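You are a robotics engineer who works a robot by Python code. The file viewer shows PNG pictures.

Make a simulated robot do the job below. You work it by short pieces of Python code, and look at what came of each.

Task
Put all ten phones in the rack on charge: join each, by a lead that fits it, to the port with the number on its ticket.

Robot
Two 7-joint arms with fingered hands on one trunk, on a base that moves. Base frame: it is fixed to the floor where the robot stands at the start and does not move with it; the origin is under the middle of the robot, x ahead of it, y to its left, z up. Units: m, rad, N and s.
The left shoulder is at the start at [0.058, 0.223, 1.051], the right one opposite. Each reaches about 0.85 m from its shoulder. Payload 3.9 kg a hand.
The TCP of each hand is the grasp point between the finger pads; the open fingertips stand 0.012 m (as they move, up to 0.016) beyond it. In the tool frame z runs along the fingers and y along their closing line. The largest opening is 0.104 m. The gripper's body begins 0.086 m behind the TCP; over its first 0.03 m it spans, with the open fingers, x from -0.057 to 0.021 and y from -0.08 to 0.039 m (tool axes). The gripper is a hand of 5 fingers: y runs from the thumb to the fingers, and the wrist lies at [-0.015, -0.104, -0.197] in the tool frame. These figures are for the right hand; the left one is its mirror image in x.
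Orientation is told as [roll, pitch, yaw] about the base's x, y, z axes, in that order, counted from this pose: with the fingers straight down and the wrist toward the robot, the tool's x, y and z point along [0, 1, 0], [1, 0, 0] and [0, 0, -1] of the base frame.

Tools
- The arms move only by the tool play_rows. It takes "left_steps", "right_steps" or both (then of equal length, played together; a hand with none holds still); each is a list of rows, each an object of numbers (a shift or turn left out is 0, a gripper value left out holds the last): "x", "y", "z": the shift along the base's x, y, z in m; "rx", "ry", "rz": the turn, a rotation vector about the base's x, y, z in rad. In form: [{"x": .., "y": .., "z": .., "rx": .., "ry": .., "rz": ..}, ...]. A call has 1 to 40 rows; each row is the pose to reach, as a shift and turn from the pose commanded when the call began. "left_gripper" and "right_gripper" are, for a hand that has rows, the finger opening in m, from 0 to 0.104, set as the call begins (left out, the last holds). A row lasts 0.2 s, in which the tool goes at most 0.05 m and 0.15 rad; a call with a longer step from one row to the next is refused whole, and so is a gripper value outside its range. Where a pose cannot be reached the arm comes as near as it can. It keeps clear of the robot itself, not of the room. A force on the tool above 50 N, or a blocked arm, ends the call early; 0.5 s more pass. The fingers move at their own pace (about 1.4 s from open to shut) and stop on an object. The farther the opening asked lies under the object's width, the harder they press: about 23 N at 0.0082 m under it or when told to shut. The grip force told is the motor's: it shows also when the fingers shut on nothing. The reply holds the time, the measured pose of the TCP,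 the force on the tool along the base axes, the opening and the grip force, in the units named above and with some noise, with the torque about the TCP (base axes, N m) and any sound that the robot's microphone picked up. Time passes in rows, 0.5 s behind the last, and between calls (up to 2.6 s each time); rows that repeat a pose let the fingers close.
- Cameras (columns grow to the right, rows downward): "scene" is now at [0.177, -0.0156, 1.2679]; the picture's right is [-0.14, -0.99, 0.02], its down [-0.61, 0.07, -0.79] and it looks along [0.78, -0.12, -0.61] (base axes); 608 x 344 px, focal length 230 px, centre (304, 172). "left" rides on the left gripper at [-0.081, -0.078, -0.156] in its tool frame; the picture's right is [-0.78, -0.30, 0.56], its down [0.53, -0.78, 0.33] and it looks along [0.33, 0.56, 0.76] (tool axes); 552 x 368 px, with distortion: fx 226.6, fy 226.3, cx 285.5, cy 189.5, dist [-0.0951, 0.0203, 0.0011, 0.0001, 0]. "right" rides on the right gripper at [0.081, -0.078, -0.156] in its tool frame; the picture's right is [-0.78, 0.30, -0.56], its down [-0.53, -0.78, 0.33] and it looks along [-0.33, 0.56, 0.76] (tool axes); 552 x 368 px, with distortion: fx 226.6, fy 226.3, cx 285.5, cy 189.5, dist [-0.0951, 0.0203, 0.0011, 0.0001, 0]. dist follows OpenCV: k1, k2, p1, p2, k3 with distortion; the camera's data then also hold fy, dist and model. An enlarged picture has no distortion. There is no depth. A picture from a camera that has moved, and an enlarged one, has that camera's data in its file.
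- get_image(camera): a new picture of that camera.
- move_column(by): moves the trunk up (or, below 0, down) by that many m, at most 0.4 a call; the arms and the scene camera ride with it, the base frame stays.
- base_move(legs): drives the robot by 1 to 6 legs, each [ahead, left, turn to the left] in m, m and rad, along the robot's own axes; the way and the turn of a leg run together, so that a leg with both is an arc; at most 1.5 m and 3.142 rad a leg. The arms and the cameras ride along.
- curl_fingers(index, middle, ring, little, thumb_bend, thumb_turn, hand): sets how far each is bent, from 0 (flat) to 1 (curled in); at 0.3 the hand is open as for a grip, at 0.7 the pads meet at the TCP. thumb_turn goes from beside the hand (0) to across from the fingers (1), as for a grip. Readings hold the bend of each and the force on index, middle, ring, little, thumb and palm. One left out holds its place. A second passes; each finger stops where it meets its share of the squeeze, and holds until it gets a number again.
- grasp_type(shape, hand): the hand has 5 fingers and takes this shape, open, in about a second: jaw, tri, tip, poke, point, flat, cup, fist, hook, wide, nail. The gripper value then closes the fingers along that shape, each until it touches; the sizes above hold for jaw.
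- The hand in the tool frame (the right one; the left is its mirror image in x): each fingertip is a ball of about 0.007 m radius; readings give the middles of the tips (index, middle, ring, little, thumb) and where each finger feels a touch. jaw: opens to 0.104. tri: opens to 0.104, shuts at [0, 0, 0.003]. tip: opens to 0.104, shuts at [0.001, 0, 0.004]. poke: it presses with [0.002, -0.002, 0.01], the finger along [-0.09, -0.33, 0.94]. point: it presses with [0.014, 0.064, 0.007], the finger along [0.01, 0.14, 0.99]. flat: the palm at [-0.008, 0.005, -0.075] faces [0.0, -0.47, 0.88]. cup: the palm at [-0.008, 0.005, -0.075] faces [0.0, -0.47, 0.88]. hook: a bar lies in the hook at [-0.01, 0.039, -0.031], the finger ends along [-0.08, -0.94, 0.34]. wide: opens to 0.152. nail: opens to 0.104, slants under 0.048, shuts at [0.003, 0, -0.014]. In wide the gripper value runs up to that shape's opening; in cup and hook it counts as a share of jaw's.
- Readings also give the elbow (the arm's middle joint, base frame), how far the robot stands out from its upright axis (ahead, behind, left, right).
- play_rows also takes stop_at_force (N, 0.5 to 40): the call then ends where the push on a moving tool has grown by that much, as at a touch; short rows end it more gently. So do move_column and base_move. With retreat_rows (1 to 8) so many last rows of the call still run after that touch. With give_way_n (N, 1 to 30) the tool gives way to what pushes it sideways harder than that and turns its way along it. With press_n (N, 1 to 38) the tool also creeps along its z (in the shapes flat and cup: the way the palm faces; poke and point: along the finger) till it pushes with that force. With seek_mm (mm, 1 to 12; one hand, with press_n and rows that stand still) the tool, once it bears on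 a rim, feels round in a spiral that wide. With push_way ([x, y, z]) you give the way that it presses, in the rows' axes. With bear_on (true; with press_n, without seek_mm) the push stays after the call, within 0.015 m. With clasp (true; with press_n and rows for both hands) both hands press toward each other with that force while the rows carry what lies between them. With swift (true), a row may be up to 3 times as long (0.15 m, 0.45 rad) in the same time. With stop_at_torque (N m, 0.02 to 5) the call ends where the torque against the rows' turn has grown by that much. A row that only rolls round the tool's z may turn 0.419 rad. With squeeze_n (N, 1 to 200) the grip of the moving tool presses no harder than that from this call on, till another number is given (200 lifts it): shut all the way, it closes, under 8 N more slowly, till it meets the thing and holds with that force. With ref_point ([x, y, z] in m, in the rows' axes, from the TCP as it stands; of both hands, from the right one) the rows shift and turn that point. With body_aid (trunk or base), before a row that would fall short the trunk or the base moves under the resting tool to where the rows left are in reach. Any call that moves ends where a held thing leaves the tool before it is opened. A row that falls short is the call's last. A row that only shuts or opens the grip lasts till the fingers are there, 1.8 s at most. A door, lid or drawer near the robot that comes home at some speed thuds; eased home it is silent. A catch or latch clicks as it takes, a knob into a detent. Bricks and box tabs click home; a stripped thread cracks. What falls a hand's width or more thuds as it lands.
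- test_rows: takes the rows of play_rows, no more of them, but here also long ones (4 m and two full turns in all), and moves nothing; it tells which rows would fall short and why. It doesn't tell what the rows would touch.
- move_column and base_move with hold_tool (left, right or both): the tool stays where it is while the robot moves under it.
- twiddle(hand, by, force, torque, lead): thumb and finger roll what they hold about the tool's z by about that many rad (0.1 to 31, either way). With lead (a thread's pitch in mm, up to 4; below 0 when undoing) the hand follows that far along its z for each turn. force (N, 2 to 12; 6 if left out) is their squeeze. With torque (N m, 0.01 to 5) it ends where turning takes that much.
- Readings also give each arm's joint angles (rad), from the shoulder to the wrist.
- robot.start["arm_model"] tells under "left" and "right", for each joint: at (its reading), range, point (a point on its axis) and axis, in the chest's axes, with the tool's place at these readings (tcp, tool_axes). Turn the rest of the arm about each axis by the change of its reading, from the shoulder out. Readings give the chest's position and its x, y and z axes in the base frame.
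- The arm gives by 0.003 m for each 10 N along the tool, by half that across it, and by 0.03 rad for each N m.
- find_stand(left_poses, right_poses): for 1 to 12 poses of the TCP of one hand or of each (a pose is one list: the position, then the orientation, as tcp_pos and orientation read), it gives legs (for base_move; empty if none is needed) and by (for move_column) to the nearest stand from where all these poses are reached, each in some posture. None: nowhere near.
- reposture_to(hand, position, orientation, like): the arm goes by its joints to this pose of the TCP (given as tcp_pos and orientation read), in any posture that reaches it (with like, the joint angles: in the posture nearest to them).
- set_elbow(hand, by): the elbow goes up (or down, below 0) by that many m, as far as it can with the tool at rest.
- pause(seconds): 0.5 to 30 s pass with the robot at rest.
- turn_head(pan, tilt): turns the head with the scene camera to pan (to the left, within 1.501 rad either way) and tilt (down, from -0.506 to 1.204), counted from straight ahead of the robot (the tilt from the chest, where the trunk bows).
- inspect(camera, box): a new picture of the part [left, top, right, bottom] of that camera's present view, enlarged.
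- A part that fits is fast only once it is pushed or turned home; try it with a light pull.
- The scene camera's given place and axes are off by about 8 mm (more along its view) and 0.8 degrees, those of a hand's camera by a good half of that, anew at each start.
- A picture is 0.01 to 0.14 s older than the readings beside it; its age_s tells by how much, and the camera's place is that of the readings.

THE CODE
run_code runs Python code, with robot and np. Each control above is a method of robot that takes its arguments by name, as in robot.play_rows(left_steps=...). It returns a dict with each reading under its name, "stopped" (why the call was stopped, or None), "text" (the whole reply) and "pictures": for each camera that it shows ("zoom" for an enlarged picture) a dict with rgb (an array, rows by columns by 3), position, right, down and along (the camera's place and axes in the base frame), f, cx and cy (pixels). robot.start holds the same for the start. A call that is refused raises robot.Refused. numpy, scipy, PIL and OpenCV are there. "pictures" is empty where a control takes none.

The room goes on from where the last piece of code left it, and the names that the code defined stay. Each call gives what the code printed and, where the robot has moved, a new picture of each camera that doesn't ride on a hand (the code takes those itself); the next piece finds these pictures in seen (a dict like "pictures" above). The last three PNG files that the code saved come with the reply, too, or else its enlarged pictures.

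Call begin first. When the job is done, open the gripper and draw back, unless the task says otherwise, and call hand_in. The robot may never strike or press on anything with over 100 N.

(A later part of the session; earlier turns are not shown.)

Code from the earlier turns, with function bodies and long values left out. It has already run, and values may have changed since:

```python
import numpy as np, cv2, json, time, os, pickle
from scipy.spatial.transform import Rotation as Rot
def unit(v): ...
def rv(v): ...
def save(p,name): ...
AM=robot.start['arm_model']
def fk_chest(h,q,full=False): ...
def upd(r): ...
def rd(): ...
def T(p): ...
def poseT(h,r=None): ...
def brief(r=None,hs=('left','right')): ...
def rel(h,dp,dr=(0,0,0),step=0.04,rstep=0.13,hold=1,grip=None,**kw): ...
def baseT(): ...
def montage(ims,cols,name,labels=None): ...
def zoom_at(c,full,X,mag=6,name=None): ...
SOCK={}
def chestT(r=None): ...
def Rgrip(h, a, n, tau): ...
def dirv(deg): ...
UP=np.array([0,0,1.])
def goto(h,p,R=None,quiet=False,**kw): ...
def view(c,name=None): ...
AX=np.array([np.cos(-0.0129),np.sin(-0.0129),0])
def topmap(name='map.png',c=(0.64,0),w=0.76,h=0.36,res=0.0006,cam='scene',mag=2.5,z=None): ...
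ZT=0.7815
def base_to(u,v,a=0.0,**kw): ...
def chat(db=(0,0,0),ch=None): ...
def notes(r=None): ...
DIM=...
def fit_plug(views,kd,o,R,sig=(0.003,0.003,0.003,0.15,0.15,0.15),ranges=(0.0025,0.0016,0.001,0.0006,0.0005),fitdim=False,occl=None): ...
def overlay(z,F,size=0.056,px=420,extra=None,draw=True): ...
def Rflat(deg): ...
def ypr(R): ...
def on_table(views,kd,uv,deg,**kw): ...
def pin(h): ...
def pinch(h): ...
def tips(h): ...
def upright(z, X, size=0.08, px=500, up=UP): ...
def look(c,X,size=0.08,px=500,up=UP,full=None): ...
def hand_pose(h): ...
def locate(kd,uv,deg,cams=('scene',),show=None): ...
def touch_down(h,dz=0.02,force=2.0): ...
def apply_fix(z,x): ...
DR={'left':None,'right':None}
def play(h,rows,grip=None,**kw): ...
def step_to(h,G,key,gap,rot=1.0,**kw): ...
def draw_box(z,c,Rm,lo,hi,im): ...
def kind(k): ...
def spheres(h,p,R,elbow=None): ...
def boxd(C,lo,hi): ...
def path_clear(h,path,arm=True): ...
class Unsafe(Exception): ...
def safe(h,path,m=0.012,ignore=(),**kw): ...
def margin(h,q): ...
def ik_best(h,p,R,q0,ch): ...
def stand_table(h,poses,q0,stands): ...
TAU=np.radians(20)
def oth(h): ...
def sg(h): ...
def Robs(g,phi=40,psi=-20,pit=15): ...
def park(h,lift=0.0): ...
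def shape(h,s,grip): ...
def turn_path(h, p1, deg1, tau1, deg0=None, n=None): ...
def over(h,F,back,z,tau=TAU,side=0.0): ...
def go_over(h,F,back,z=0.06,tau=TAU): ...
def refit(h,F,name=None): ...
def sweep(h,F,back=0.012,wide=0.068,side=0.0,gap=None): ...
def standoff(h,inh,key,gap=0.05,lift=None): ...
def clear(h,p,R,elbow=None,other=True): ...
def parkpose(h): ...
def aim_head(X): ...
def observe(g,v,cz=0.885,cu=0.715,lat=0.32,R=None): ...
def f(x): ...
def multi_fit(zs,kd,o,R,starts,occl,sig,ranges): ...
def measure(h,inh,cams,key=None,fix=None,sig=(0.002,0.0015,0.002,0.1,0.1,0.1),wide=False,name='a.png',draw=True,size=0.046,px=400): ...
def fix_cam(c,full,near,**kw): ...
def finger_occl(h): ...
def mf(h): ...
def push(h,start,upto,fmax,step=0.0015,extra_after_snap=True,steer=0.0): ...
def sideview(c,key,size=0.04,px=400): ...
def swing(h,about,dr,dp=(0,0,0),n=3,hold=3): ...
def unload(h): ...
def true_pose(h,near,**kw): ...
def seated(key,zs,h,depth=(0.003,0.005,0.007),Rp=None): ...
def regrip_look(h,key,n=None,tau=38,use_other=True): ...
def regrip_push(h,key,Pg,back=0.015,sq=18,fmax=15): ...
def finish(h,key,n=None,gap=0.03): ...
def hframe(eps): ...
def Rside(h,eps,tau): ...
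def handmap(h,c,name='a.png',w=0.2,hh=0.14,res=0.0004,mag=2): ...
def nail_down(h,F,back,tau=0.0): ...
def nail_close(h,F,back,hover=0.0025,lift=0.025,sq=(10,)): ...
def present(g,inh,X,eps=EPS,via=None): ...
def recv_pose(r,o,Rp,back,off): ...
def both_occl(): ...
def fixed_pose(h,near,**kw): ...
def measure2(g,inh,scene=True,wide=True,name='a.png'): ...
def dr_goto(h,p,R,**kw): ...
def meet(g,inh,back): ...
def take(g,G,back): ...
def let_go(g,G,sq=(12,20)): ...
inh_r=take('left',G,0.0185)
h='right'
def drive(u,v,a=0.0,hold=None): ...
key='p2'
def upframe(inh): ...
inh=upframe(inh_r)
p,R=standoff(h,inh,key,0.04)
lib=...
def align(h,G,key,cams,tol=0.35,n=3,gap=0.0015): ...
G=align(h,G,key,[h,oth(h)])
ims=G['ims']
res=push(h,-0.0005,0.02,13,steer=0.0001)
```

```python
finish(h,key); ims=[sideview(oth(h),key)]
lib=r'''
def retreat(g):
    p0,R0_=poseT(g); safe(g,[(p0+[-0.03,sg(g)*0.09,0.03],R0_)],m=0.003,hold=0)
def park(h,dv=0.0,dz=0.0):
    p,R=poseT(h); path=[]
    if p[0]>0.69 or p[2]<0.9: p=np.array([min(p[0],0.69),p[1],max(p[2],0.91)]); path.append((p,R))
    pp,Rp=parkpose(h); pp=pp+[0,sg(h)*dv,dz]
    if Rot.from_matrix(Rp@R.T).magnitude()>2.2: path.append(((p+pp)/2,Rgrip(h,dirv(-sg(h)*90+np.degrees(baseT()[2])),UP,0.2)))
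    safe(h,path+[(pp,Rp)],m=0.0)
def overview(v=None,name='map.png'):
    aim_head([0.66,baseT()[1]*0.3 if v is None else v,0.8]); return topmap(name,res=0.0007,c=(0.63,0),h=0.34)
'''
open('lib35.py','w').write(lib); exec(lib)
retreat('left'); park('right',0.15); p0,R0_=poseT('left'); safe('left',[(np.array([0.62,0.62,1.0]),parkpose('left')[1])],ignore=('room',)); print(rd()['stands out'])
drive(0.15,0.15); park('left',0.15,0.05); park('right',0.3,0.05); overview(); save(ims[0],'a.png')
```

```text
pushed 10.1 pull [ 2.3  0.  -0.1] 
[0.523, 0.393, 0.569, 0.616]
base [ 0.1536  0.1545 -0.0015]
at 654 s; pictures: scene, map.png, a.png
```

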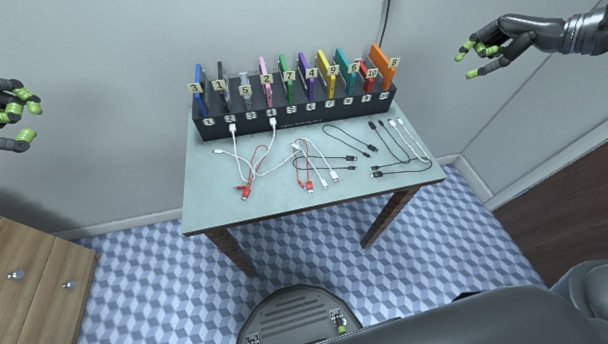

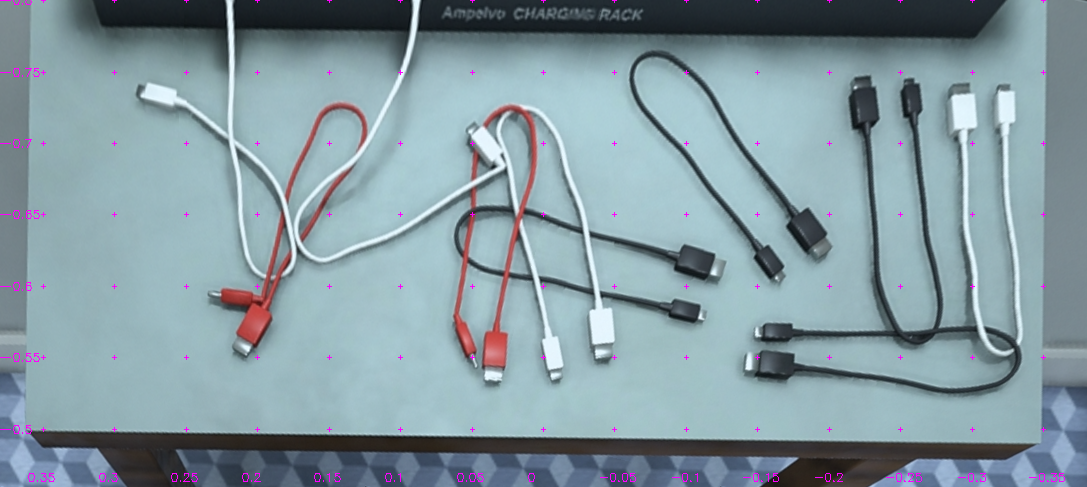

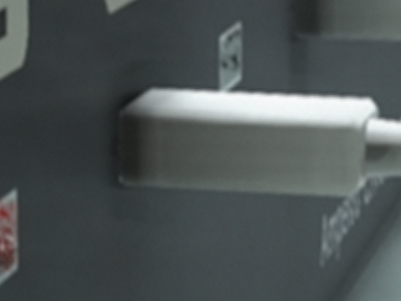

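```python
lib=r'''
_AX={h:(np.array([unit(a) for a in AM[h]['axis']]),np.array(AM[h]['point']),np.array(AM[h]['at']),np.array(AM[h]['tcp']),fk_chest(h,np.array(AM[h]['at']))[1]) for h in('left','right')}
_K={h:[np.array([[0,-a[2],a[1]],[a[2],0,-a[0]],[-a[1],a[0],0]]) for a in _AX[h][0]] for h in _AX}; _K2={h:[k@k for k in _K[h]] for h in _K}
def fk_chest(h,q,full=False):
    ax,pt,at,tcp,Rt=_AX[h]; R=np.eye(3); t=np.zeros(3); P=np.empty((7,3)); A=np.empty((7,3)); d=np.asarray(q)-at; s=np.sin(d); c=1-np.cos(d)
    for i in range(7):
        P[i]=R@pt[i]+t; A[i]=R@ax[i]; R=R+R@(s[i]*_K[h][i]+c[i]*_K2[h][i]); t=P[i]-R@pt[i]
    return (R@tcp+t,R@Rt,P,A) if full else (R@tcp+t,R@Rt)
def _log(R):
    w=np.array([R[2,1]-R[1,2],R[0,2]-R[2,0],R[1,0]-R[0,1]])/2; s=np.linalg.norm(w); a=np.arctan2(s,(np.trace(R)-1)/2)
    return w*(a/s if s>1e-9 else 1)
def _ik(h,p,R,q0,ch,wq,soft,mg):
    c,C=ch; p=C.T@(p-c); R=C.T@R; lo,hi=np.array(AM[h]['range']).T; lo=lo+mg; hi=hi-mg; q0=np.clip(np.array(q0,float),lo,hi); q=q0.copy(); lo2=lo.copy(); lo2[3]=0.6
    for it in range(60):
        a,A,P,X=fk_chest(h,q,True); e=np.r_[(p-a)*30,_log(R@A.T)*6]; J=np.vstack([np.cross(X,a-P).T*30,X.T*6])
        rows=[J,np.eye(7)*wq]; rhs=[e,(q0-q)*wq]
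        w=np.where((q<lo2+soft)|(q>hi-soft),0.3,0.0) if soft else np.zeros(7); tq=np.where(q<(lo+hi)/2,lo2+soft,hi-soft)
        if soft: rows+=[np.diag(w),np.eye(7)[2:3]*0.03]; rhs+=[(tq-q)*w,[(-1.2-q[2])*0.03]]
        M=np.vstack(rows); b=np.concatenate(rhs); free=np.ones(7,bool)
        for k in range(3):
            dq=np.zeros(7); Mf=M[:,free]; dq[free]=np.linalg.solve(Mf.T@Mf+0.003*np.eye(free.sum()),Mf.T@b); hit=free&(((q<=lo+1e-6)&(dq<0))|((q>=hi-1e-6)&(dq>0)))
            if not hit.any(): break
            free&=~hit
        m=abs(dq).max(); q=np.clip(q+dq*min(1,0.25/max(m,1e-9)),lo,hi)
        if m<1e-3: break
    a,A=fk_chest(h,q); return q,np.linalg.norm(p-a),np.linalg.norm(_log(R@A.T))
def ik(h,p,R,q0=None,ch=None,wq=0.02,margin=0.03): return _ik(h,np.array(p,float),R,rd()[h+'_joint angles'] if q0 is None else q0,ch or chestT(),wq*3,0,margin)
def ik_best(h,p,R,q0,ch):
    q,a,b=_ik(h,np.array(p,float),R,q0,ch,0.0,0.45,0.0); return q,a+0.1*b
def qguess(h,R,yaw):
    y=R[:,1]*sg(h); d=(-sg(h)*(np.degrees(np.arctan2(y[1],y[0])-yaw)-90)+90)%360-90
    if abs(y[2])>0.6: return np.array([0.8,0.6,-0.8,1.8,1.2,-1.0,2.4])
    tab=np.array([[1.1,0.5,-1.2,1.6,0.4,-1.8,2.4],[1.1,0.9,-1.1,2.1,0.5,-1.4,1.9],[1.17,1.07,-1.18,2.09,0.93,-0.87,1.28],[1.12,0.97,-1.0,1.8,1.6,-0.94,0.27],[1.33,0.51,-1.03,1.1,1.92,-1.75,-0.82]])
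    return np.array([np.interp(d,[0,60,90,120,180],tab[:,i]) for i in range(7)])
def best_stand(h,poses,us=(0.1,0.15,0.2),yaws=(0.0,),dv=np.arange(-0.15,0.46,0.05),good=0.33,vlim=0.55):
    b=baseT(); v0=np.mean([p[1] for p,_ in poses]); out=[]
    for st in [tuple(b)]+[(u,v0-sg(h)*d,a) for u in us for d in dv for a in yaws]:
        if abs(st[1])>vlim: continue
        ch=chat(np.array(st)-b); m=9
        for p,R in poses:
            q,e=ik_best(h,p,R,qguess(h,R,st[2]),ch); m=min(m,margin(h,q).min()-50*e)
        out.append((min(m,good)-0.15*np.hypot(st[0]-b[0],st[1]-b[1])-0.1*abs(st[2])-(0.02 if st!=tuple(b) else 0),round(float(m),2),np.round(st,3)))
    out.sort(key=lambda t:-t[0]); return out[0][2],out[0][1]
def stand_for(h,poses,**kw):
    st,m=best_stand(h,poses,**kw); print('stand',st,'margin',m)
    if np.abs(st-baseT()).max()>0.004: drive(*st)
def pick(h,F,back=0.001,tau=0.0,hover=0.0025,do_sweep=False,close=True,**kw):
    ims=[]
    if do_sweep:
        shape(h,'tip',DIM[F['kd']][1]+0.005); go_over(h,F,0.008,0.055); F=refit(h,F); sweep(h,F,back=0.008,**kw); F=refit(h,F); shape(h,'nail',DIM[F['kd']][1]+0.006); go_over(h,F,back,0.045,tau)
    else: shape(h,'nail',DIM[F['kd']][1]+0.006); go_over(h,F,back,0.05,tau); F=refit(h,F)
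    ims.append(overlay(F['zs'][0],F,0.08,px=360)); F=nail_down(h,F,back,tau); ims.append(look(h,F['o'],0.09,px=384,up=dirv(F['deg']))[0]); inh=None
    if close and F['tipz']<0.0085:
        inh=nail_close(h,F,back,hover); G=measure(h,inh,[h],name=None,wide=True,px=360); ims+=G['ims']; inh=G['inh']
    montage(ims,3,'a.png'); return F,inh
'''
open('lib36.py','w').write(lib); exec(lib)
F=locate('A',(0.563,0.208),152); h='right'
t=time.time(); stand_for(h,[over(h,F,0.001,0.01,0.0)]); print(time.time()-t)
F,inh=pick(h,F); brief(hs=[h])
```

```text
A [0.5624 0.208  0.7855] [149.7   0.5  -0.1] [(111, 125)]
stand [ 0.154  0.154 -0.002] margin 0.68
0.34394025802612305
refit [0.5621 0.2086 0.7853] 150.1 [(83, 109)] moved [-0.3  0.5 -0.2]
line up [-0.2 -0.4  0. ] [(91, 106)] 149.0
nails down, tips z 5.9 7.5 [[0.0059, 0.0143, -0.0065], None, None, None, None]
closed 0.0113 [5.0, 0.1, 0.0, 0.1, 5.4, 0.1] [[0.0009, 0.0078, -0.0094], None, None, None, [0.0013, -0.0097, -0.0104]]
lifted 0.0103 [9.4, 0.0, 0.0, 0.1, 9.6, 0.0] [[-0.0011, 0.0071, -0.008], None, None, None, [0.0015, -0.0085, -0.0085]] 
plug shift [-1.2 -0.8 -2.2] [ 2.3 -0.2 -1. ] [(47, 71)] pinch in plug [0.2 1.1 7.6]
right p [0.5649 0.2051 0.8   ] rpy [-0.006  0.006  1.046] F [ 0.5 -0.2 -0.1] gap 0.0103 grip 10.3 q [1.157, 0.422, -1.443, 1.852, 0.88, -1.016, 0.41]
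at 670 s; pictures: scene, a.png
```

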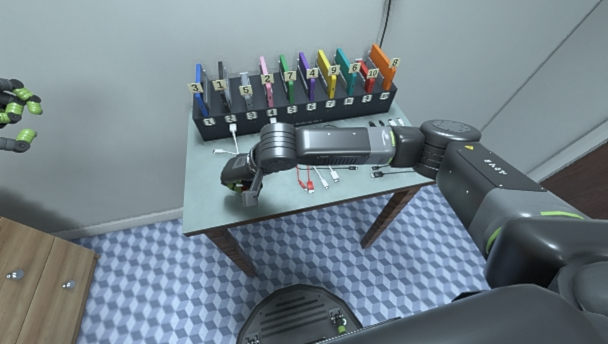

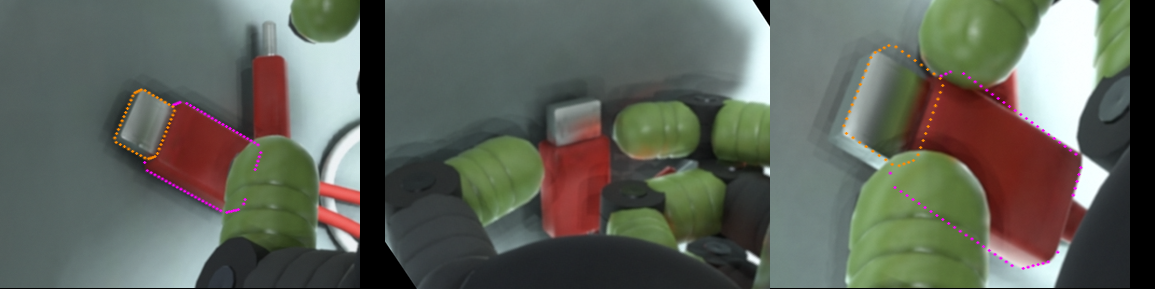

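```python
lib=r'''
def score(G): return sum(i-0.7*(n-i) for i,n in G['inl'])
def search_fit(zs,kd,starts,occl,keep=3):
    res=[fit_plug(zs,kd,o,R,sig=(0.002,0.0015,0.002,0.08,0.1,0.08),ranges=(0.0018,0.001),occl=occl) for o,R in starts]; res.sort(key=lambda G:-score(G))
    res=[fit_plug(zs,kd,G['o'],G['R'],sig=(0.002,0.0015,0.002,0.08,0.1,0.08),ranges=(0.001,0.0007,0.0005),occl=occl) for G in res[:keep]]
    return max(res,key=score)
def measure2(g,inh,scene=True,pitches=(-14,-7,0,7,14),depths=(-2,0,2),name='a.png'):
    r=oth(g); pg,Rg,fg,xg=fixed_pose(g,poseT(g)[0]+[0.1,-sg(g)*0.05,-0.05]); o=pg+Rg@inh['o']; Rp=Rg@inh['R']; c=o-Rp[:,0]*0.006
    pr,Rr,fr,xr=fixed_pose(r,poseT(r)[0]+[0.1,-sg(r)*0.05,-0.05]); zs=[apply_fix(zoom_at(g,fg,c,6),xg),apply_fix(zoom_at(r,fr,c,6),xr)]
    if scene: zs.append(zoom_at('scene',view('scene'),c,6))
    G=search_fit(zs,inh['kd'],[(o+Rp[:,2]*d*0.001,Rp@rv([0,np.radians(a),0])) for a in pitches for d in depths],both_occl())
    G['inh']=dict(o=(G['o']-pg)@Rg,R=Rg.T@G['R'],kd=inh['kd']); G['zs']=zs
    print('plug shift',((G['o']-o)@Rp*1000).round(1),np.degrees(Rot.from_matrix(Rp.T@G['R']).as_rotvec()).round(1),G['inl'],'giver pinch',((pg+Rg@pin(g)-G['o'])@G['R']*1000).round(1))
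    G['gx']=(pg+Rg@pin(g)-G['o'])@G['R'][:,0]; G['ok']=sum(i for i,n in G['inl'])>0.74*sum(n for i,n in G['inl'])
    G['ims']=[overlay(z,G,0.055,px=360) for z in zs]
    if name: montage(G['ims'],3,name)
    return G
'''
open('lib37.py','w').write(lib); exec(lib)
g=h; present(g,inh,[0.66,0.15,0.96]); meet(g,inh,0.018); t=time.time(); G=measure2(g,inh); print(time.time()-t)
```

```text
fix right [ 1.1 -0.7  0.7  1.5  0.8 -0.7] n 5 worst 0.1
  fix left [0.1 0.7 0.3 0.5 0.  0.7] n 5 worst 0.06
plug shift [ 1.7  1.3 -2.1] [-1.3  8.6  0.1] [(47, 68), (67, 69), (95, 104)] giver pinch [-3.  -0.5  9.4]
27.28657603263855
at 689 s; pictures: scene, a.png
```

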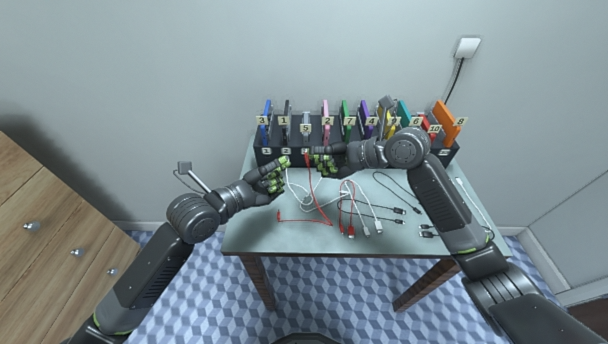

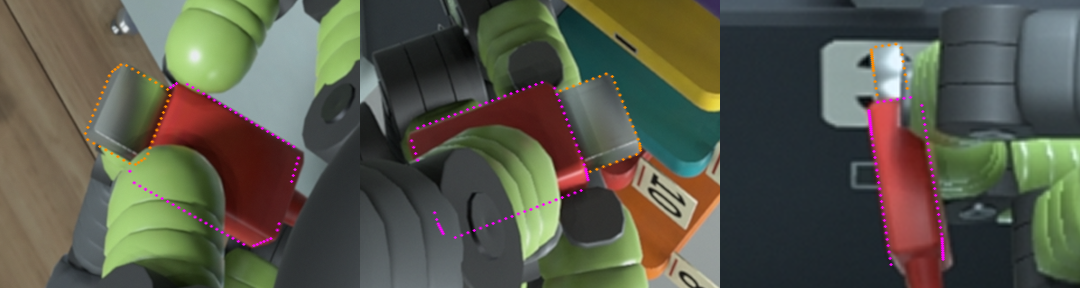

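```python
lib=r'''
def handover(g,G,back):
    r=oth(g); inh=take(g,G,back); t=np.array(rd()[r+'_fingertips']); c=rd().get(r+'_touch')
    if c is None or c[0] is None or c[4] is None or min(rd()[r+'_finger forces'][0],rd()[r+'_finger forces'][4])<2: raise Unsafe('receiver has no hold')
    off=[np.array(c[i])-t[i] for i in(0,4)]
    if max(np.hypot(o[0],o[2]) for o in off)>0.0028: raise Unsafe('receiver on an edge')
    let_go(g,G); p,R=parkpose(g); safe(g,[(p+[0,sg(g)*0.12,0.02],R)],m=0.005,hold=0); return upframe(inh)
def carry(h,vport,off=0.29,u=0.15):
    b=baseT(); vt=float(np.clip(vport-sg(h)*off,-0.53,0.53)); db=vt-b[1]; dh=vport-poseT(h)[0][1]; ride=np.sign(db)*min(abs(db),abs(dh)) if db*dh>0 else 0.0
    if (db-ride)*sg(h)>0.03:   # the hand would end up across the body: move it out first
        p,R=poseT(h); safe(h,[(p+[0,dh-ride,0],R)],step=0.02)
    if abs(ride)>0.03: drive(u,b[1]+ride)
    if abs(baseT()[1]-vt)>0.03: drive(u,vt,hold=h)
def to_port(h,inh,key):
    carry(h,SOCK[key][1]); p,R=standoff(h,inh,key,0.035); safe(h,[(p+[-0.02,0,0.05],R),(p,R)],step=0.02,rstep=0.1,hold=2,m=0.004)
    observe(oth(h),SOCK[key][1],lat=0.33); return measure(h,inh,[h,oth(h)],key,wide=True,name='a.png')
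def plug_in(h,G,key,cams=None,fmax=14,upto=0.021):
    if score(G)<0.45*sum(n for i,n in G['inl']): raise Unsafe('poor fit')
    G=align(h,G,key,cams or [h,oth(h)]); ims=G['ims']; e,w=G['err']
    if max(abs(e[1]),abs(e[2]))>0.7: montage(ims,3,'a.png'); raise Unsafe('not aligned')
    step_to(h,G,key,0.0005,rot=0.0,hold=1); res=push(h,-0.0005,upto,fmax,steer=0.0001)
    montage(ims+[sideview(oth(h),key)],3,'a.png'); return G,res
'''
open('lib38.py','w').write(lib); exec(lib)
inh=handover(g,G,0.018); h=oth(g); key='p5'; G=to_port(h,inh,key); G,res=plug_in(h,G,key)
if res[1]: finish(h,key)
```

```text
in place [ 0.1  0.1 -0.4] [0.1, 0.0, 0.0, 0.0, 0.0, 0.0] [9.2, 0.0, 0.0, 0.1, 9.4, 0.0] None 
receiver closed 0.0098 [5.9, 0.1, 0.0, 0.1, 6.2, 0.0] [-0.3  0.1 -0. ] contact-centre [[-0.3, -5.4, -0.5], [0.3, 5.0, 0.0]]
held 0.008 [19.5, 0.1, 0.0, 0.1, 19.3, 0.0] contact-centre [[0.9, -2.0, 0.2], [0.7, 4.6, 0.9]] 
base [0.1458 0.0346 0.0015] 
base [ 0.1456 -0.261   0.0065] 
  fix left [ 0.1 -1.1 -0.2  0.5  0.9 -0.6] n 5 worst 0.04
  fix right [ 1.4 -1.7 -1.1 -0.4 -0.4 -1. ] n 5 worst 0.06
plug shift [-0.2 -0.8 -0.2] [-2.1 -1.2 -2.2] [(72, 95), (84, 86)] pinch in plug [-17.8   0.1   0.5]
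  tip-socket mm (in,left,up) [-33.9   -1.74  -0.37] rot deg (roll,pitch,yaw) [-1.9 -1.3 -2.4]
  fix left [ 0.5 -1.   0.4 -0.2  0.4 -0. ] n 5 worst 0.04
  fix right [ 1.4 -1.8 -0.9 -0.9 -0.4 -1.1] n 5 worst 0.05
plug shift [ 0.   0.1 -0.2] [-0.1  0.4 -0.1] [(73, 94), (74, 81)] pinch in plug [-17.8  -0.    0.6]
  tip-socket mm (in,left,up) [-2.5  -1.33  0.87] rot deg (roll,pitch,yaw) [-0.5  0.  -0.7]
  fix left [ 0.8  1.1  0.6 -0.2  0.  -0.7] n 5 worst 0.03
  fix right [ 1.5 -1.9 -0.9 -0.9 -0.1 -0.8] n 5 worst 0.05
plug shift [-0.  -0.1  0.1] [ 0.  -0.3 -0.1] [(74, 85), (77, 82)] pinch in plug [-17.8  -0.    0.6]
  tip-socket mm (in,left,up) [-1.18  0.43  0.06] rot deg (roll,pitch,yaw) [-0.5 -0.3 -0.8]
  fix left [ 0.8  1.   0.6 -0.2 -0.  -0.6] n 5 worst 0.04
  fix right [ 1.4 -1.9 -0.9 -0.9 -0.2 -0.9] n 5 worst 0.05
plug shift [ 0.  0. -0.] [0.2 0.2 0. ] [(72, 85), (78, 82)] pinch in plug [-17.8  -0.    0.6]
  tip-socket mm (in,left,up) [-1.32  0.22 -0.05] rot deg (roll,pitch,yaw) [-0.3 -0.1 -0.8]
push  1.0:[-0.5, 0.2, -0.1]  2.5:[-2.5, 0.5, 0.4]  4.0:[-4.7, 1.0, 0.4]  5.5:[-5.4, 0.3, 0.3]  7.0:[-6.4, 0.4, 0.3]  8.5:[-8.6, 0.9, 0.2]  10.0:[-9.9, 0.8, 0.1]  11.5:[-11.8, 0.8, -0.2]  13.0:[-9.8, -0.3, 0.2] heard: snap
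pushed 10.7 pull [1.6 0.  0.1]
at 748 s; pictures: scene, a.png
```

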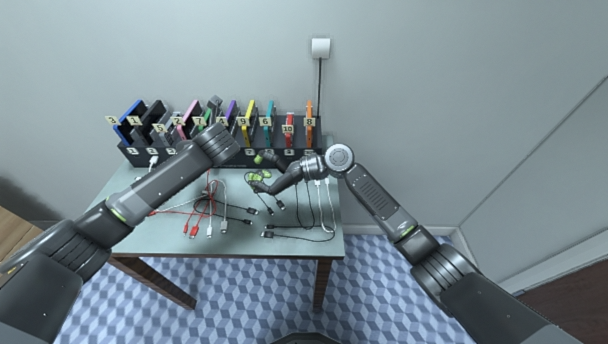

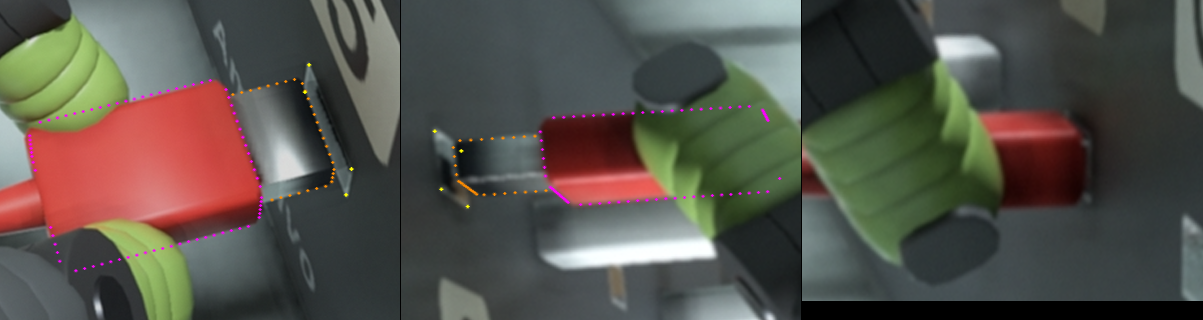

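```python
lib=r'''
def clear_hands(h,v=None):
    g=oth(h); retreat(g); park(g,0.1,0.04); park(h,0.18,0.04)
    if v is not None: drive(0.15,v)
'''
open('lib39.py','w').write(lib); exec(lib)
clear_hands(h,-0.05); park('right',0.22,0.06); park('left',0.22,0.06); overview();
```

```text
base [ 0.1539 -0.0508 -0.0075]
at 766 s; pictures: scene, map.png
```

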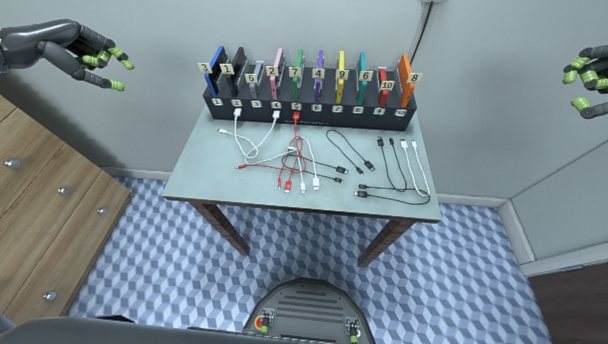

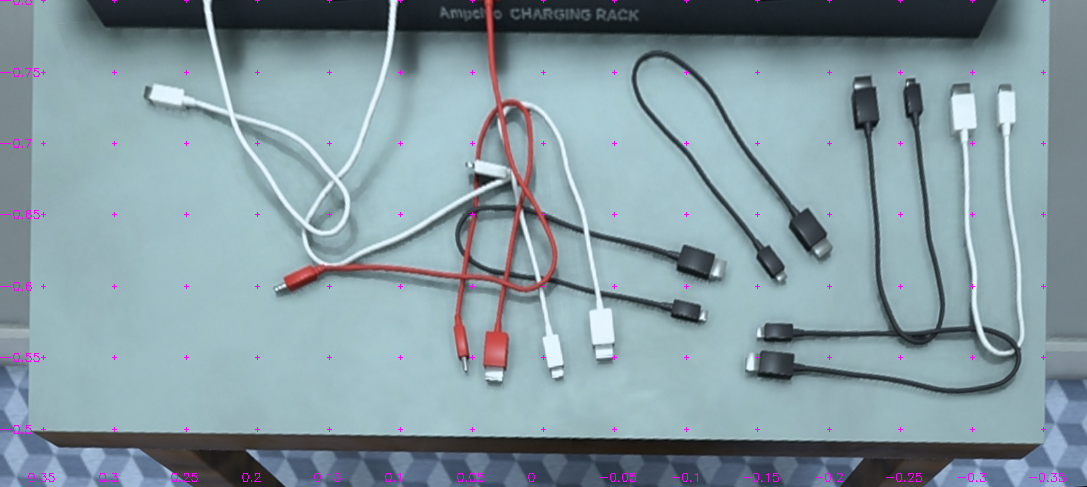

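```python
lib=r'''
def pick(h,F,back=0.001,tau=0.0,hover=0.0025,do_sweep=False,close=True,sback=0.006,stau=TAU,**kw):
    ims=[]
    if do_sweep:
        shape(h,'tip',DIM[F['kd']][1]+0.005); go_over(h,F,sback,0.055,stau); F=refit(h,F); sweep(h,F,back=sback,tau=stau,**kw); F=refit(h,F); shape(h,'nail',DIM[F['kd']][1]+0.006); go_over(h,F,back,0.045,tau)
    else: shape(h,'nail',DIM[F['kd']][1]+0.006); go_over(h,F,back,0.05,tau); F=refit(h,F)
    ims.append(overlay(F['zs'][0],F,0.08,px=360)); F=nail_down(h,F,back,tau); ims.append(look(h,F['o'],0.09,px=384,up=dirv(F['deg']))[0]); inh=None
    try:
        if close and F['tipz']<0.0085:
            inh=nail_close(h,F,back,hover); ims.append(look(h,pinch(h),0.06,px=384,up=dirv(F['deg']))[0])
    finally: montage(ims,3,'p.png')
    return F,inh
def sweep(h,F,back=0.012,wide=0.066,side=0.0,gap=None,tau=TAU):
    shape(h,'tip',gap or DIM[F['kd']][1]+0.005); go_over(h,F,back,0.05,tau); goto(h,*over(h,F,back,0.02,tau,side=side),hold=1)
    touch_down(h,0.018); a,b=tips(h); print('sweep at tips z %.1f %.1f'%((a[2]-ZT)*1000,(b[2]-ZT)*1000)); rel(h,[0,0,0.001],hold=0)
    play(h,[{}]*6,grip=wide); rel(h,[0,0,0.045],step=0.02)
def offer(g,inh,back,X=None):
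    X=[0.66,baseT()[1],0.96] if X is None else X; present(g,inh,X); meet(g,inh,back); return measure2(g,inh,pitches=(-10,0,8,16),depths=(-4,-2,0))
'''
open('lib40.py','w').write(lib); exec(lib)
F=locate('A',(0.56,-0.042),-176); g='left'
stand_for(g,[over(g,F,0.001,0.01,0.0),over(g,F,0.001,0.01,TAU)])
F,inh=pick(g,F,do_sweep=True,sback=0.002); brief(hs=[g])
if inh: G=offer(g,inh,0.018)
```

```text
A [ 0.5591 -0.042   0.7854] [-174.7   -0.6    1.2] [(113, 132)]
stand [ 0.154 -0.051 -0.008] margin 0.71
refit [ 0.5587 -0.0418  0.7855] -176.0 [(60, 67)] moved [-0.4  0.2  0. ]
sweep at tips z 7.1 7.6
refit [ 0.5594 -0.0409  0.7857] -174.3 [(112, 129)] moved [0.7 0.9 0.2]
line up [-1.9 -0.3  0. ] [(91, 106)] -174.2
nails down, tips z 6.0 7.2 [[-0.0077, 0.0134, -0.0074], None, None, None, None]
closed 0.0108 [5.1, 0.0, 0.0, 0.0, 5.2, 0.0] [[-0.0006, 0.0069, -0.01], None, None, None, [-0.0023, -0.01, -0.0112]]
lifted 0.0093 [8.3, 0.0, 0.1, 0.1, 8.6, 0.0] [[-0.0015, 0.0073, -0.0097], None, None, None, [-0.0014, -0.0095, -0.0097]] 
left p [ 0.5608 -0.0402  0.7992] rpy [ 0.003 -0.001 -1.474] F [ 0.3 -0.3  0.5] gap 0.0093 grip 10.2 q [1.11, 0.593, -1.34, 1.829, 1.337, -0.986, -0.353]
  fix left [ 0.2 -0.5  0.4  1.6 -0.2 -0.2] n 5 worst 0.06
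  fix right [-0.4 -0.4  0.3 -0.2 -0.3 -0.2] n 5 worst 0.05
plug shift [-0.2 -0.6 -2.3] [5.3 3.6 4. ] [(41, 59), (66, 68), (69, 72)] giver pinch [-1.2  1.4  7.6]
at 812 s; pictures: scene, p.png, a.png
```

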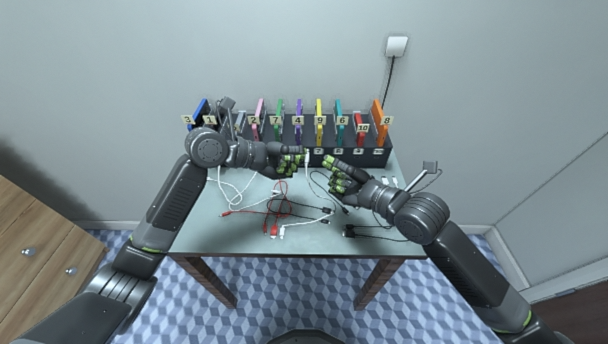

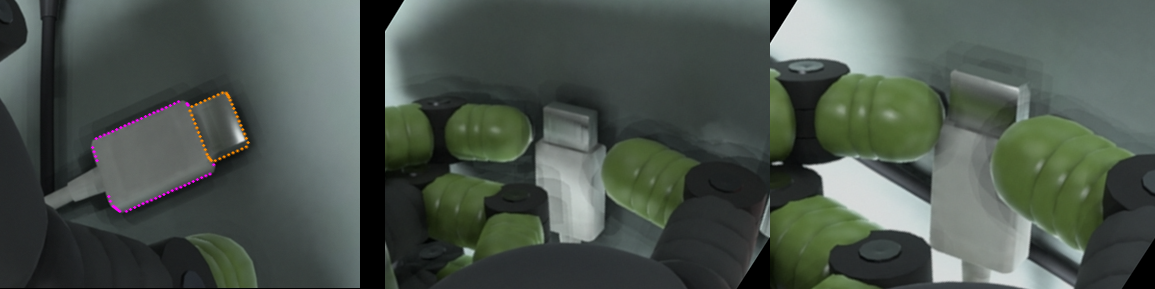

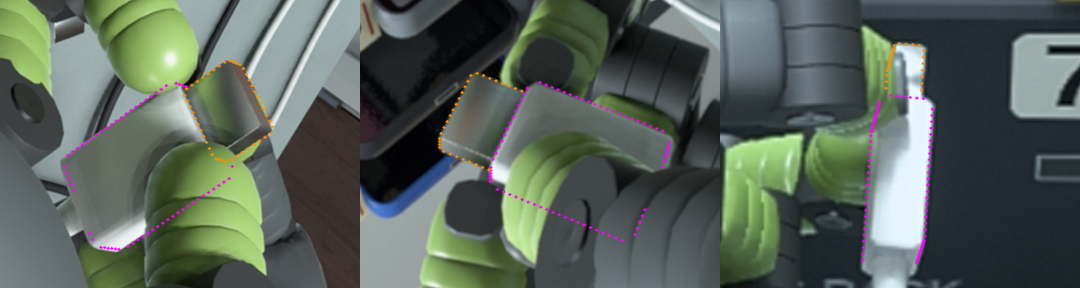

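```python
inh=handover(g,G,0.0175); h=oth(g); key='p3'; G=to_port(h,inh,key); G,res=plug_in(h,G,key)
if res[1]: finish(h,key,gap=0.026)
```

```text
in place [ 0.   0.3 -0.1] [0.0, 0.0, 0.0, 0.0, 0.0, 0.1] [9.7, 0.0, 0.0, 0.0, 9.9, 0.1] None 
receiver closed 0.0085 [6.8, 0.0, 0.1, 0.0, 4.6, 0.1] [ 0.4  0.2 -0. ] contact-centre [[0.3, -5.4, 0.0], [0.2, 6.8, 0.6]]
held 0.0048 [20.8, 0.1, 0.1, 0.0, 20.6, 0.0] contact-centre [[-1.3, -3.6, 0.0], [0.9, 4.0, 0.5]] 
base [0.1526 0.1548 0.0005] 
base [0.1487 0.4429 0.0025] 
  fix right [ 0.5 -0.4  0.4  0.5 -0.3  0.4] n 5 worst 0.04
  fix left [ 0.6 -0.   0.   0.  -0.  -0.4] n 5 worst 0.06
plug shift [-2.   3.6 -2.3] [ 4.1  5.1 16.3] [(48, 61), (55, 75)] pinch in plug [-16.1   1.    0.9]
  tip-socket mm (in,left,up) [-35.3    4.69  -3.49] rot deg (roll,pitch,yaw) [ 4.3  5.1 16.3]
  fix right [ 0.2  0.4  0.5  0.4 -0.8 -1.5] n 5 worst 0.07
  fix left [ 0.7  0.1  0.1  0.3 -0.3 -0.8] n 5 worst 0.04
plug shift [ 0.2 -0.3 -0.6] [-3.3 -2.1  1. ] [(34, 60), (56, 65)] pinch in plug [-16.2   1.5   2.2]
  tip-socket mm (in,left,up) [-1.94  0.36 -0.12] rot deg (roll,pitch,yaw) [-2.7 -1.2  4.2]
  fix right [ 0.4  0.5 -0.7  0.1  0.8 -0. ] n 5 worst 0.08
  fix left [ 0.7 -0.1  0.1  0.4 -0.2 -0.9] n 5 worst 0.06
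plug shift [-0.1 -0.1 -0.2] [-3.4  1.3 -0.8] [(46, 65), (52, 69)] pinch in plug [-16.2   1.2   2.1]
  tip-socket mm (in,left,up) [-1.23  0.43 -0.31] rot deg (roll,pitch,yaw) [-4.6  0.8  0.9]
  fix right [-0.2  0.2 -0.3 -0.6  0.   0.3] n 5 worst 0.04
  fix left [ 0.7 -0.   0.1  0.4 -0.2 -0.8] n 5 worst 0.04
plug shift [ 0.2  0.3 -0.1] [-3.8 -1.1 -2.7] [(39, 62), (75, 85)] pinch in plug [-16.3  -0.    2.6]
  tip-socket mm (in,left,up) [-1.96 -0.55  0.19] rot deg (roll,pitch,yaw) [-5.7 -0.9 -2.3]
NOT SETTLED
push  1.0:[-1.6, -0.1, -0.1]  2.5:[-3.9, 0.0, 0.5]  4.0:[-6.4, -1.0, 1.0]  5.5:[-7.3, -1.3, 0.9]  7.0:[-9.0, -1.6, 1.3]  8.5:[-11.8, -1.4, 1.1]  10.0:[-13.3, -1.1, 1.5]  11.5:[-7.3, 0.8, 0.2]  13.0:[-7.1, -0.4, 1.2]  14.5:[-8.7, -0.4, 1.4]  16.0:[-9.1, -1.5, 1.1]  17.5:[-10.9, -0.2, 0.9]  19.0:[-12.1, 0.6, 1.3]  20.5:[-10.0, 0.5, 1.0] heard: snap
pushed 10.8 pull [ 1.7 -0.4 -0.1]
at 879 s; pictures: scene, a.png
```

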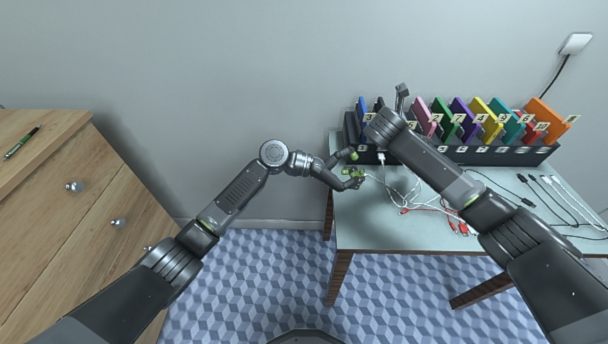

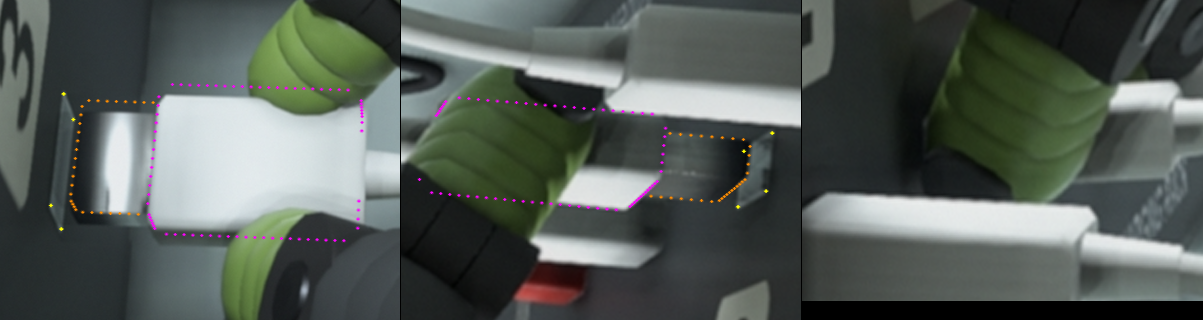

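```python
a=sideview(oth(h),key,0.05); b=upright(zoom_at(h,view(h),SOCK[key]-AX*0.012,3),SOCK[key]-AX*0.012,0.12,400,up=AX); montage([a,b],2,'a.png')
retreat('left'); park('right',0.15,0.04); safe('left',[(np.array([0.62,baseT()[1]+0.15,1.02]),parkpose('left')[1])],ignore=('room',)); drive(0.15,-0.05); park('right',0.22,0.06); park('left',0.22,0.06); overview();
```

```text
base [ 0.149  -0.0498  0.0015]
at 900 s; pictures: scene, a.png, map.png
```

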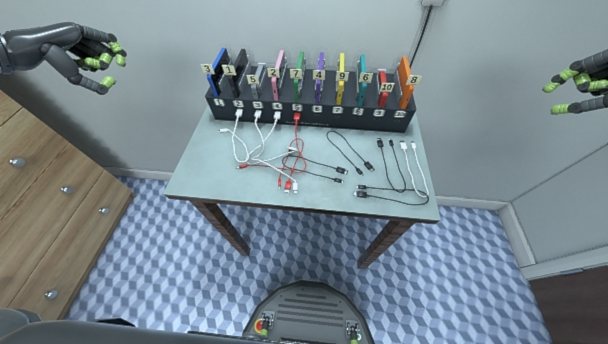

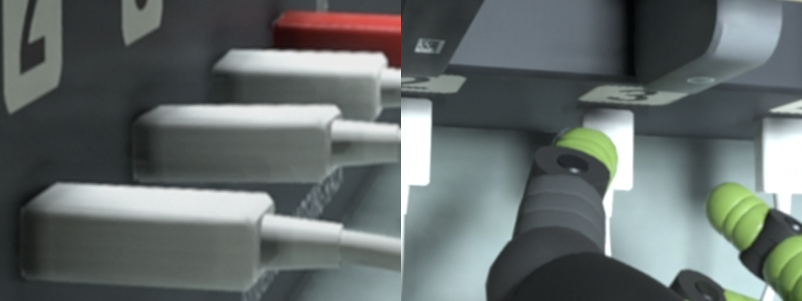

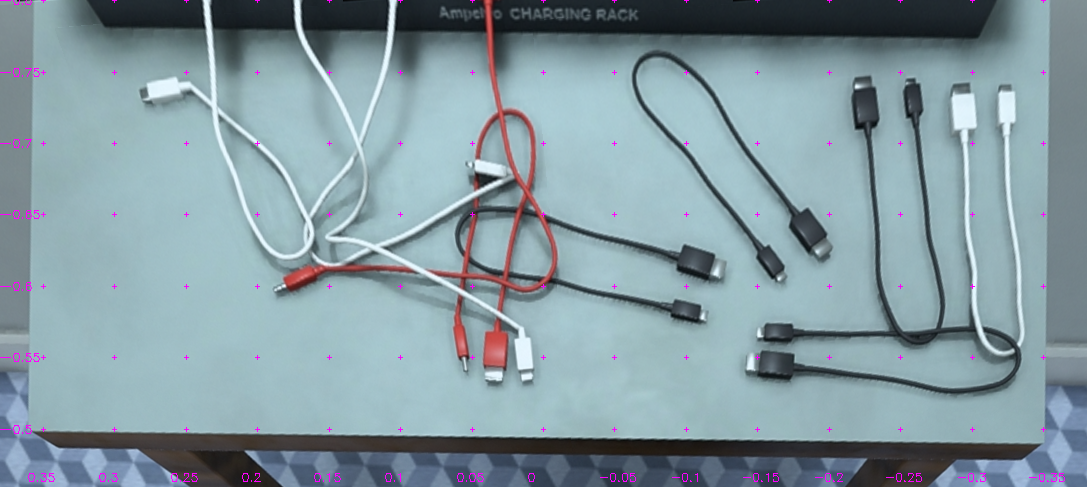

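```python
F=locate('A',(0.612,-0.117),-107); g='left'
stand_for(g,[over(g,F,0.001,0.01,0.0),over(g,F,0.001,0.01,TAU)])
F,inh=pick(g,F,do_sweep=True,sback=0.004); brief(hs=[g])
if inh: G=offer(g,inh,0.018)
```

```text
A [ 0.6132 -0.1178  0.7855] [-107.1    0.    -0.9] [(116, 125)]
stand [ 0.149 -0.05   0.002] margin 0.59
follow left err [-2.   3.1  4.1] [0.001 0.002 0.   ] 
refit [ 0.6137 -0.122   0.7855] -108.6 [(58, 70)] moved [ 0.5 -4.1 -0. ]
sweep at tips z 7.4 8.5
refit [ 0.6141 -0.1213  0.7854] -108.3 [(81, 99)] moved [ 0.4  0.6 -0. ]
no line-up [(44, 88)]
nails down, tips z 7.2 7.6 [[-0.0058, 0.0141, -0.0067], None, None, None, None]
closed 0.0099 [3.9, 0.0, 0.1, 0.1, 3.7, 0.0] [[0.0015, 0.0071, -0.0086], None, None, None, [0.0003, -0.009, -0.0094]]
lifted 0.0093 [4.8, 0.1, 0.0, 0.0, 4.9, 0.1] [[0.0007, 0.0075, -0.0076], None, None, None, [0.0003, -0.0094, -0.0089]] 
left p [ 0.616  -0.1179  0.8015] rpy [-0.003  0.001 -0.316] F [ 0.4 -0.8  0. ] gap 0.0093 grip 4.6 q [1.009, 0.213, -1.286, 1.728, 0.421, -1.429, 1.033]
follow right err [ 1.  20.9 -9.9] [ 0.128  0.08  -0.062] stopped in row 17 (left hand): the held thing left the tool; the commanded pose is now the measured one
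Traceback (most recent call last):
  File "code93", line 5, in <module>
    if inh: G=offer(g,inh,0.018)
              ~~~~~^^^^^^^^^^^^^
Unsafe: right did not arrive: [ 0.001   0.0209 -0.0099] [ 0.1279  0.0801 -0.0624] stopped in row 17 (left hand): the held thing left the tool; the commanded pose is now the measured one q [0.616, 1.105, -0.895, 2.157, 0.621, -0.34, 3.032]
at 941 s; pictures: scene, p.png
```

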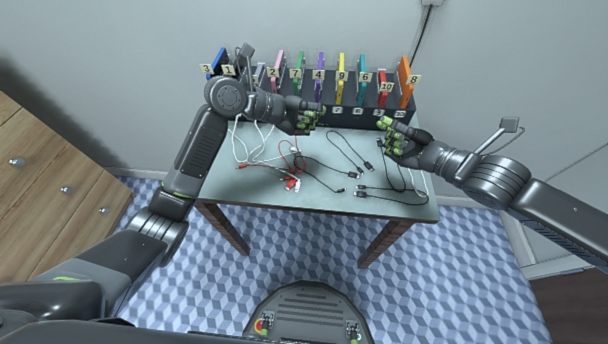

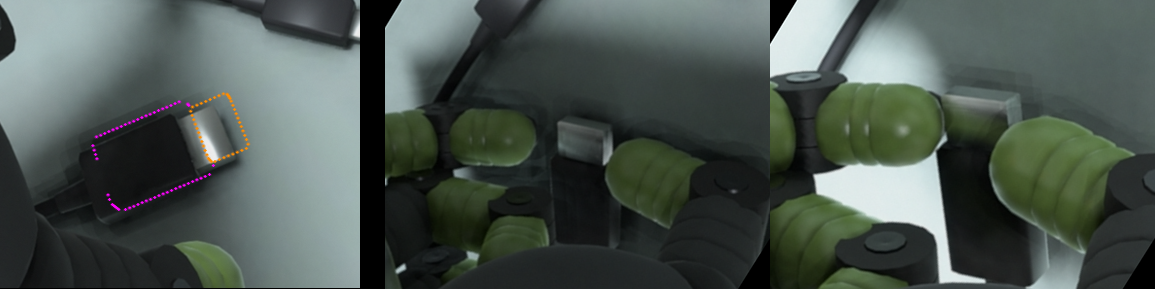

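```python
play('left',[{}]*3,grip=0.022,squeeze_n=5); park('right',0.22,0.06); park('left',0.22,0.06); overview();
```

```text
at 951 s; pictures: scene, map.png
```

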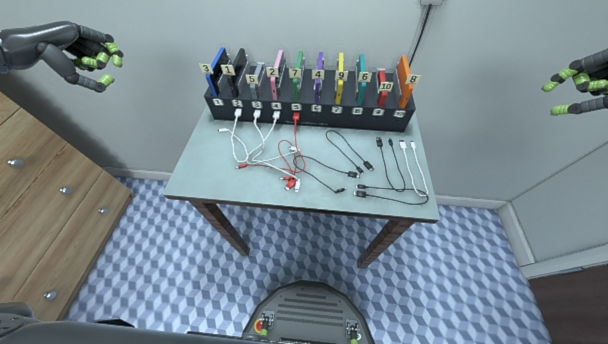

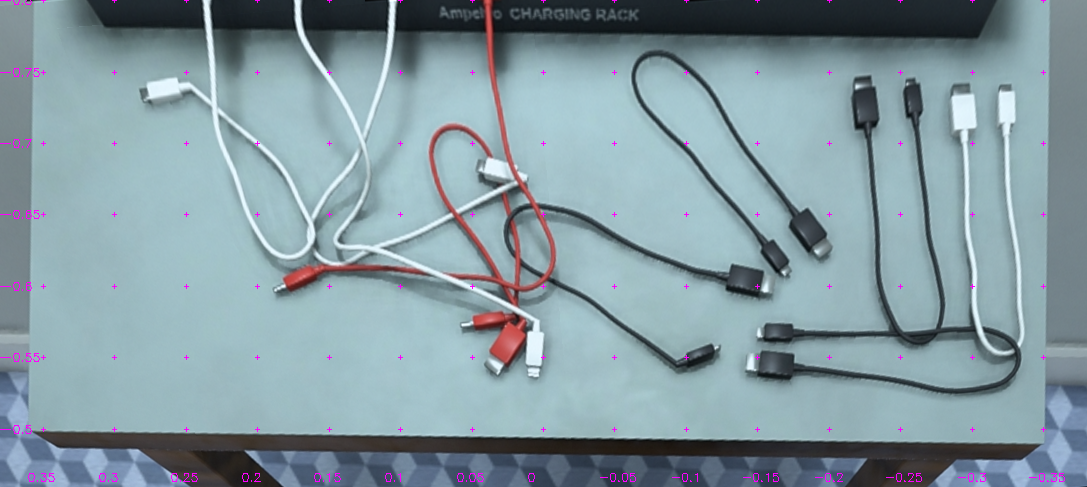

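```python
src=open('lib11.py').read(); i=src.index('def fit_plug'); j=src.index('def overlay'); s=src[i:j]
s=s.replace("np.minimum(gm[ok]/10,1)**.5,ppm))","np.minimum(gm[ok]/10,1)**.5,ppm)); GM.append(gm[ok])").replace("o,R,d=get(x); M=[]","o,R,d=get(x); M=[]; GM=[]")
s=s.replace("inl=[]\n    for z,a,b,s,n,tgt,w,ppm in M:","inl=[]; st=0\n    for (z,a,b,s,n,tgt,w,ppm),gm in zip(M,GM):").replace("inl.append((int((abs(e)<1.2).sum()),len(e)))","inl.append((int((abs(e)<1.2).sum()),len(e))); st+=(np.minimum(gm,24)*(abs(e)<1.2)).sum()").replace("cost=sol.cost)","cost=sol.cost,st=st)")
lib=s+r'''
def table_search(zs,kd,uv,deg,occl=None,r=0.003,degs=(0,)):
    res=[]
    for dd in degs:
        for du in(-r,0,r):
            for dv in(-r,0,r): res.append(on_table(zs,kd,[uv[0]+du,uv[1]+dv],deg+dd,occl=occl,ranges=(0.002,0.0012)))
    res.sort(key=lambda G:-G['st']); res=[on_table(zs,kd,G['o'][:2],ypr(G['R'])[0],occl=occl,ranges=(0.001,0.0007)) for G in res[:3]]
    G=max(res,key=lambda G:G['st']); G['deg']=ypr(G['R'])[0]; G['zs']=zs; return G
def locate(kd,uv,deg,cams=('scene',),show=None,degs=(-8,8)):
    F=table_search([zoom_at(c,view(c),[uv[0],uv[1],ZT+0.004],6) for c in cams],kd,uv,deg,degs=degs); print(kd,F['o'],F['deg'],F['inl'])
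    if show: montage([overlay(z,F,0.07,px=400) for z in F['zs']],len(cams),show)
    return F
def refit(h,F,r=0.0025,degs=(0,)):
    G=table_search([zoom_at(h,view(h),F['o'],5)],F['kd'],F['o'][:2],F['deg'],finger_occl(h),r,degs); print('refit',G['deg'],G['inl'],'moved',((G['o']-F['o'])*1000).round(1)); return G
TG=np.radians(18)
def nail_down(h,F,back,tau=TG):
    goto(h,*over(h,F,back,0.019,tau),hold=2); G=table_search([zoom_at(h,view(h),F['o'],6)],F['kd'],F['o'][:2],F['deg'],finger_occl(h),0.0015); i,n=G['inl'][0]
    if i>0.7*n and n>20 and np.linalg.norm((G['o']-F['o'])[:2])<0.0035:
        a,b=tips(h); d=G['o']-back*dirv(G['deg'])-(pinch(h)+(a+b)/2)/2; d[2]=0; print('line up',(d*1000).round(1),G['inl'],G['deg']); rel(h,d,hold=0); F=G
    else: print('no line-up',G['inl'],G['o']-F['o'])
    touch_down(h,0.017); a,b=tips(h); t=rd().get(h+'_touch'); print('nails down, tips z %.1f %.1f'%((a[2]-ZT)*1000,(b[2]-ZT)*1000),t)
    F['tipz']=(a[2]+b[2])/2-ZT; return F
def nail_close(h,F,back,hover=0.0005,lift=0.015,sq=(8,12)):
    rel(h,[0,0,hover+0.0003],hold=1); play(h,[{}]*7,grip=0.0,squeeze_n=5); print('closed',rd()[h+'_finger_gap'],rd()[h+'_finger forces'][0::4],rd().get(h+'_touch',[0]*5)[0::4] if rd().get(h+'_touch') else None)
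    p0,R0h=hand_pose(h); a=dirv(F['deg']); c=p0+R0h@pin(h); o=c+a*back; o[2]=c[2]-(DIM[F['kd']][2]/2+0.003)
    inh=dict(o=(o-p0)@R0h,R=R0h.T@Rflat(F['deg']),kd=F['kd']); r=rel(h,[0,0,lift],step=0.005,hold=2)
    for s in sq:
        if not r['stopped']: r=play(h,[{}]*7,squeeze_n=s)
    print('lifted',rd()[h+'_finger_gap'],rd()[h+'_finger forces'][0::4],rd()[h+'_touch'][0::4] if rd().get(h+'_touch') else None,notes())
    if r['stopped'] or rd()[h+'_finger_gap']<0.0005 or rd()[h+'_finger forces'][0]<6: raise Unsafe('poor hold')
    return inh
def pick(h,F,back=0.003,tau=TG,hover=0.0005,do_sweep=False,close=True,sback=0.006,stau=TAU,zmax=0.0098,**kw):
    ims=[]
    if do_sweep:
        shape(h,'tip',DIM[F['kd']][1]+0.005); go_over(h,F,sback,0.055,stau); F=refit(h,F); sweep(h,F,back=sback,tau=stau,**kw); shape(h,'nail',DIM[F['kd']][1]+0.006); go_over(h,F,back,0.05,tau); F=refit(h,F,degs=(-6,6))
    else: shape(h,'nail',DIM[F['kd']][1]+0.006); go_over(h,F,back,0.05,tau); F=refit(h,F)
    ims.append(overlay(F['zs'][0],F,0.08,px=360)); F=nail_down(h,F,back,tau); ims.append(look(h,F['o'],0.09,px=384,up=dirv(F['deg']))[0]); inh=None
    try:
        if close and F['tipz']<zmax:
            inh=nail_close(h,F,back,hover); ims.append(look(h,pinch(h),0.06,px=384,up=dirv(F['deg']))[0])
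    finally: montage(ims,3,'p.png')
    return F,inh
def slide(h,F,d,ddeg=0.0,back=0.013,wide=0.066,tau=TAU):
    shape(h,'tip',DIM[F['kd']][1]+0.005); go_over(h,F,back,0.05,tau); F=refit(h,F); goto(h,*over(h,F,back,0.02,tau),hold=1); touch_down(h,0.018); rel(h,[0,0,0.0007],hold=0)
    play(h,[{}]*7,grip=0.0,squeeze_n=3); print('slide grip',rd()[h+'_finger_gap'],rd()[h+'_finger forces'][0::4])
    rel(h,[d[0],d[1],0.0004],[0,0,np.radians(ddeg)],step=0.008,rstep=0.08,hold=1); print(rd()[h+'_finger_gap'],notes()); c=pinch(h); play(h,[{}]*6,grip=wide); rel(h,[0,0,0.045],step=0.02)
    deg=F['deg']+ddeg; return refit(h,dict(F,o=np.r_[(c+dirv(deg)*back)[:2],F['o'][2]],deg=deg),r=0.004,degs=(-15,0,15))
'''
open('lib41.py','w').write(lib); exec(lib)
F=locate('A',(0.601,-0.152),-103); g='left'
F=slide(g,F,(0.0,0.04),back=0.016,wide=0.05); montage([overlay(F['zs'][0],F,0.08,px=400),handmap(g,F['o'],None)],2,'a.png');
```

```text
A [ 0.6015 -0.1525  0.7855] -101.1 [(116, 119)]
refit -100.5 [(68, 96)] moved [-0.4  0.2 -0.1]
slide grip 0.0089 [3.3, 4.4]
0.0 stopped in row 7 (left hand): the held thing left the tool; the commanded pose is now the measured one
refit -101.7 [(33, 43)] moved [-5.3 -0.7  0.1]
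at 970 s; pictures: scene, a.png
```

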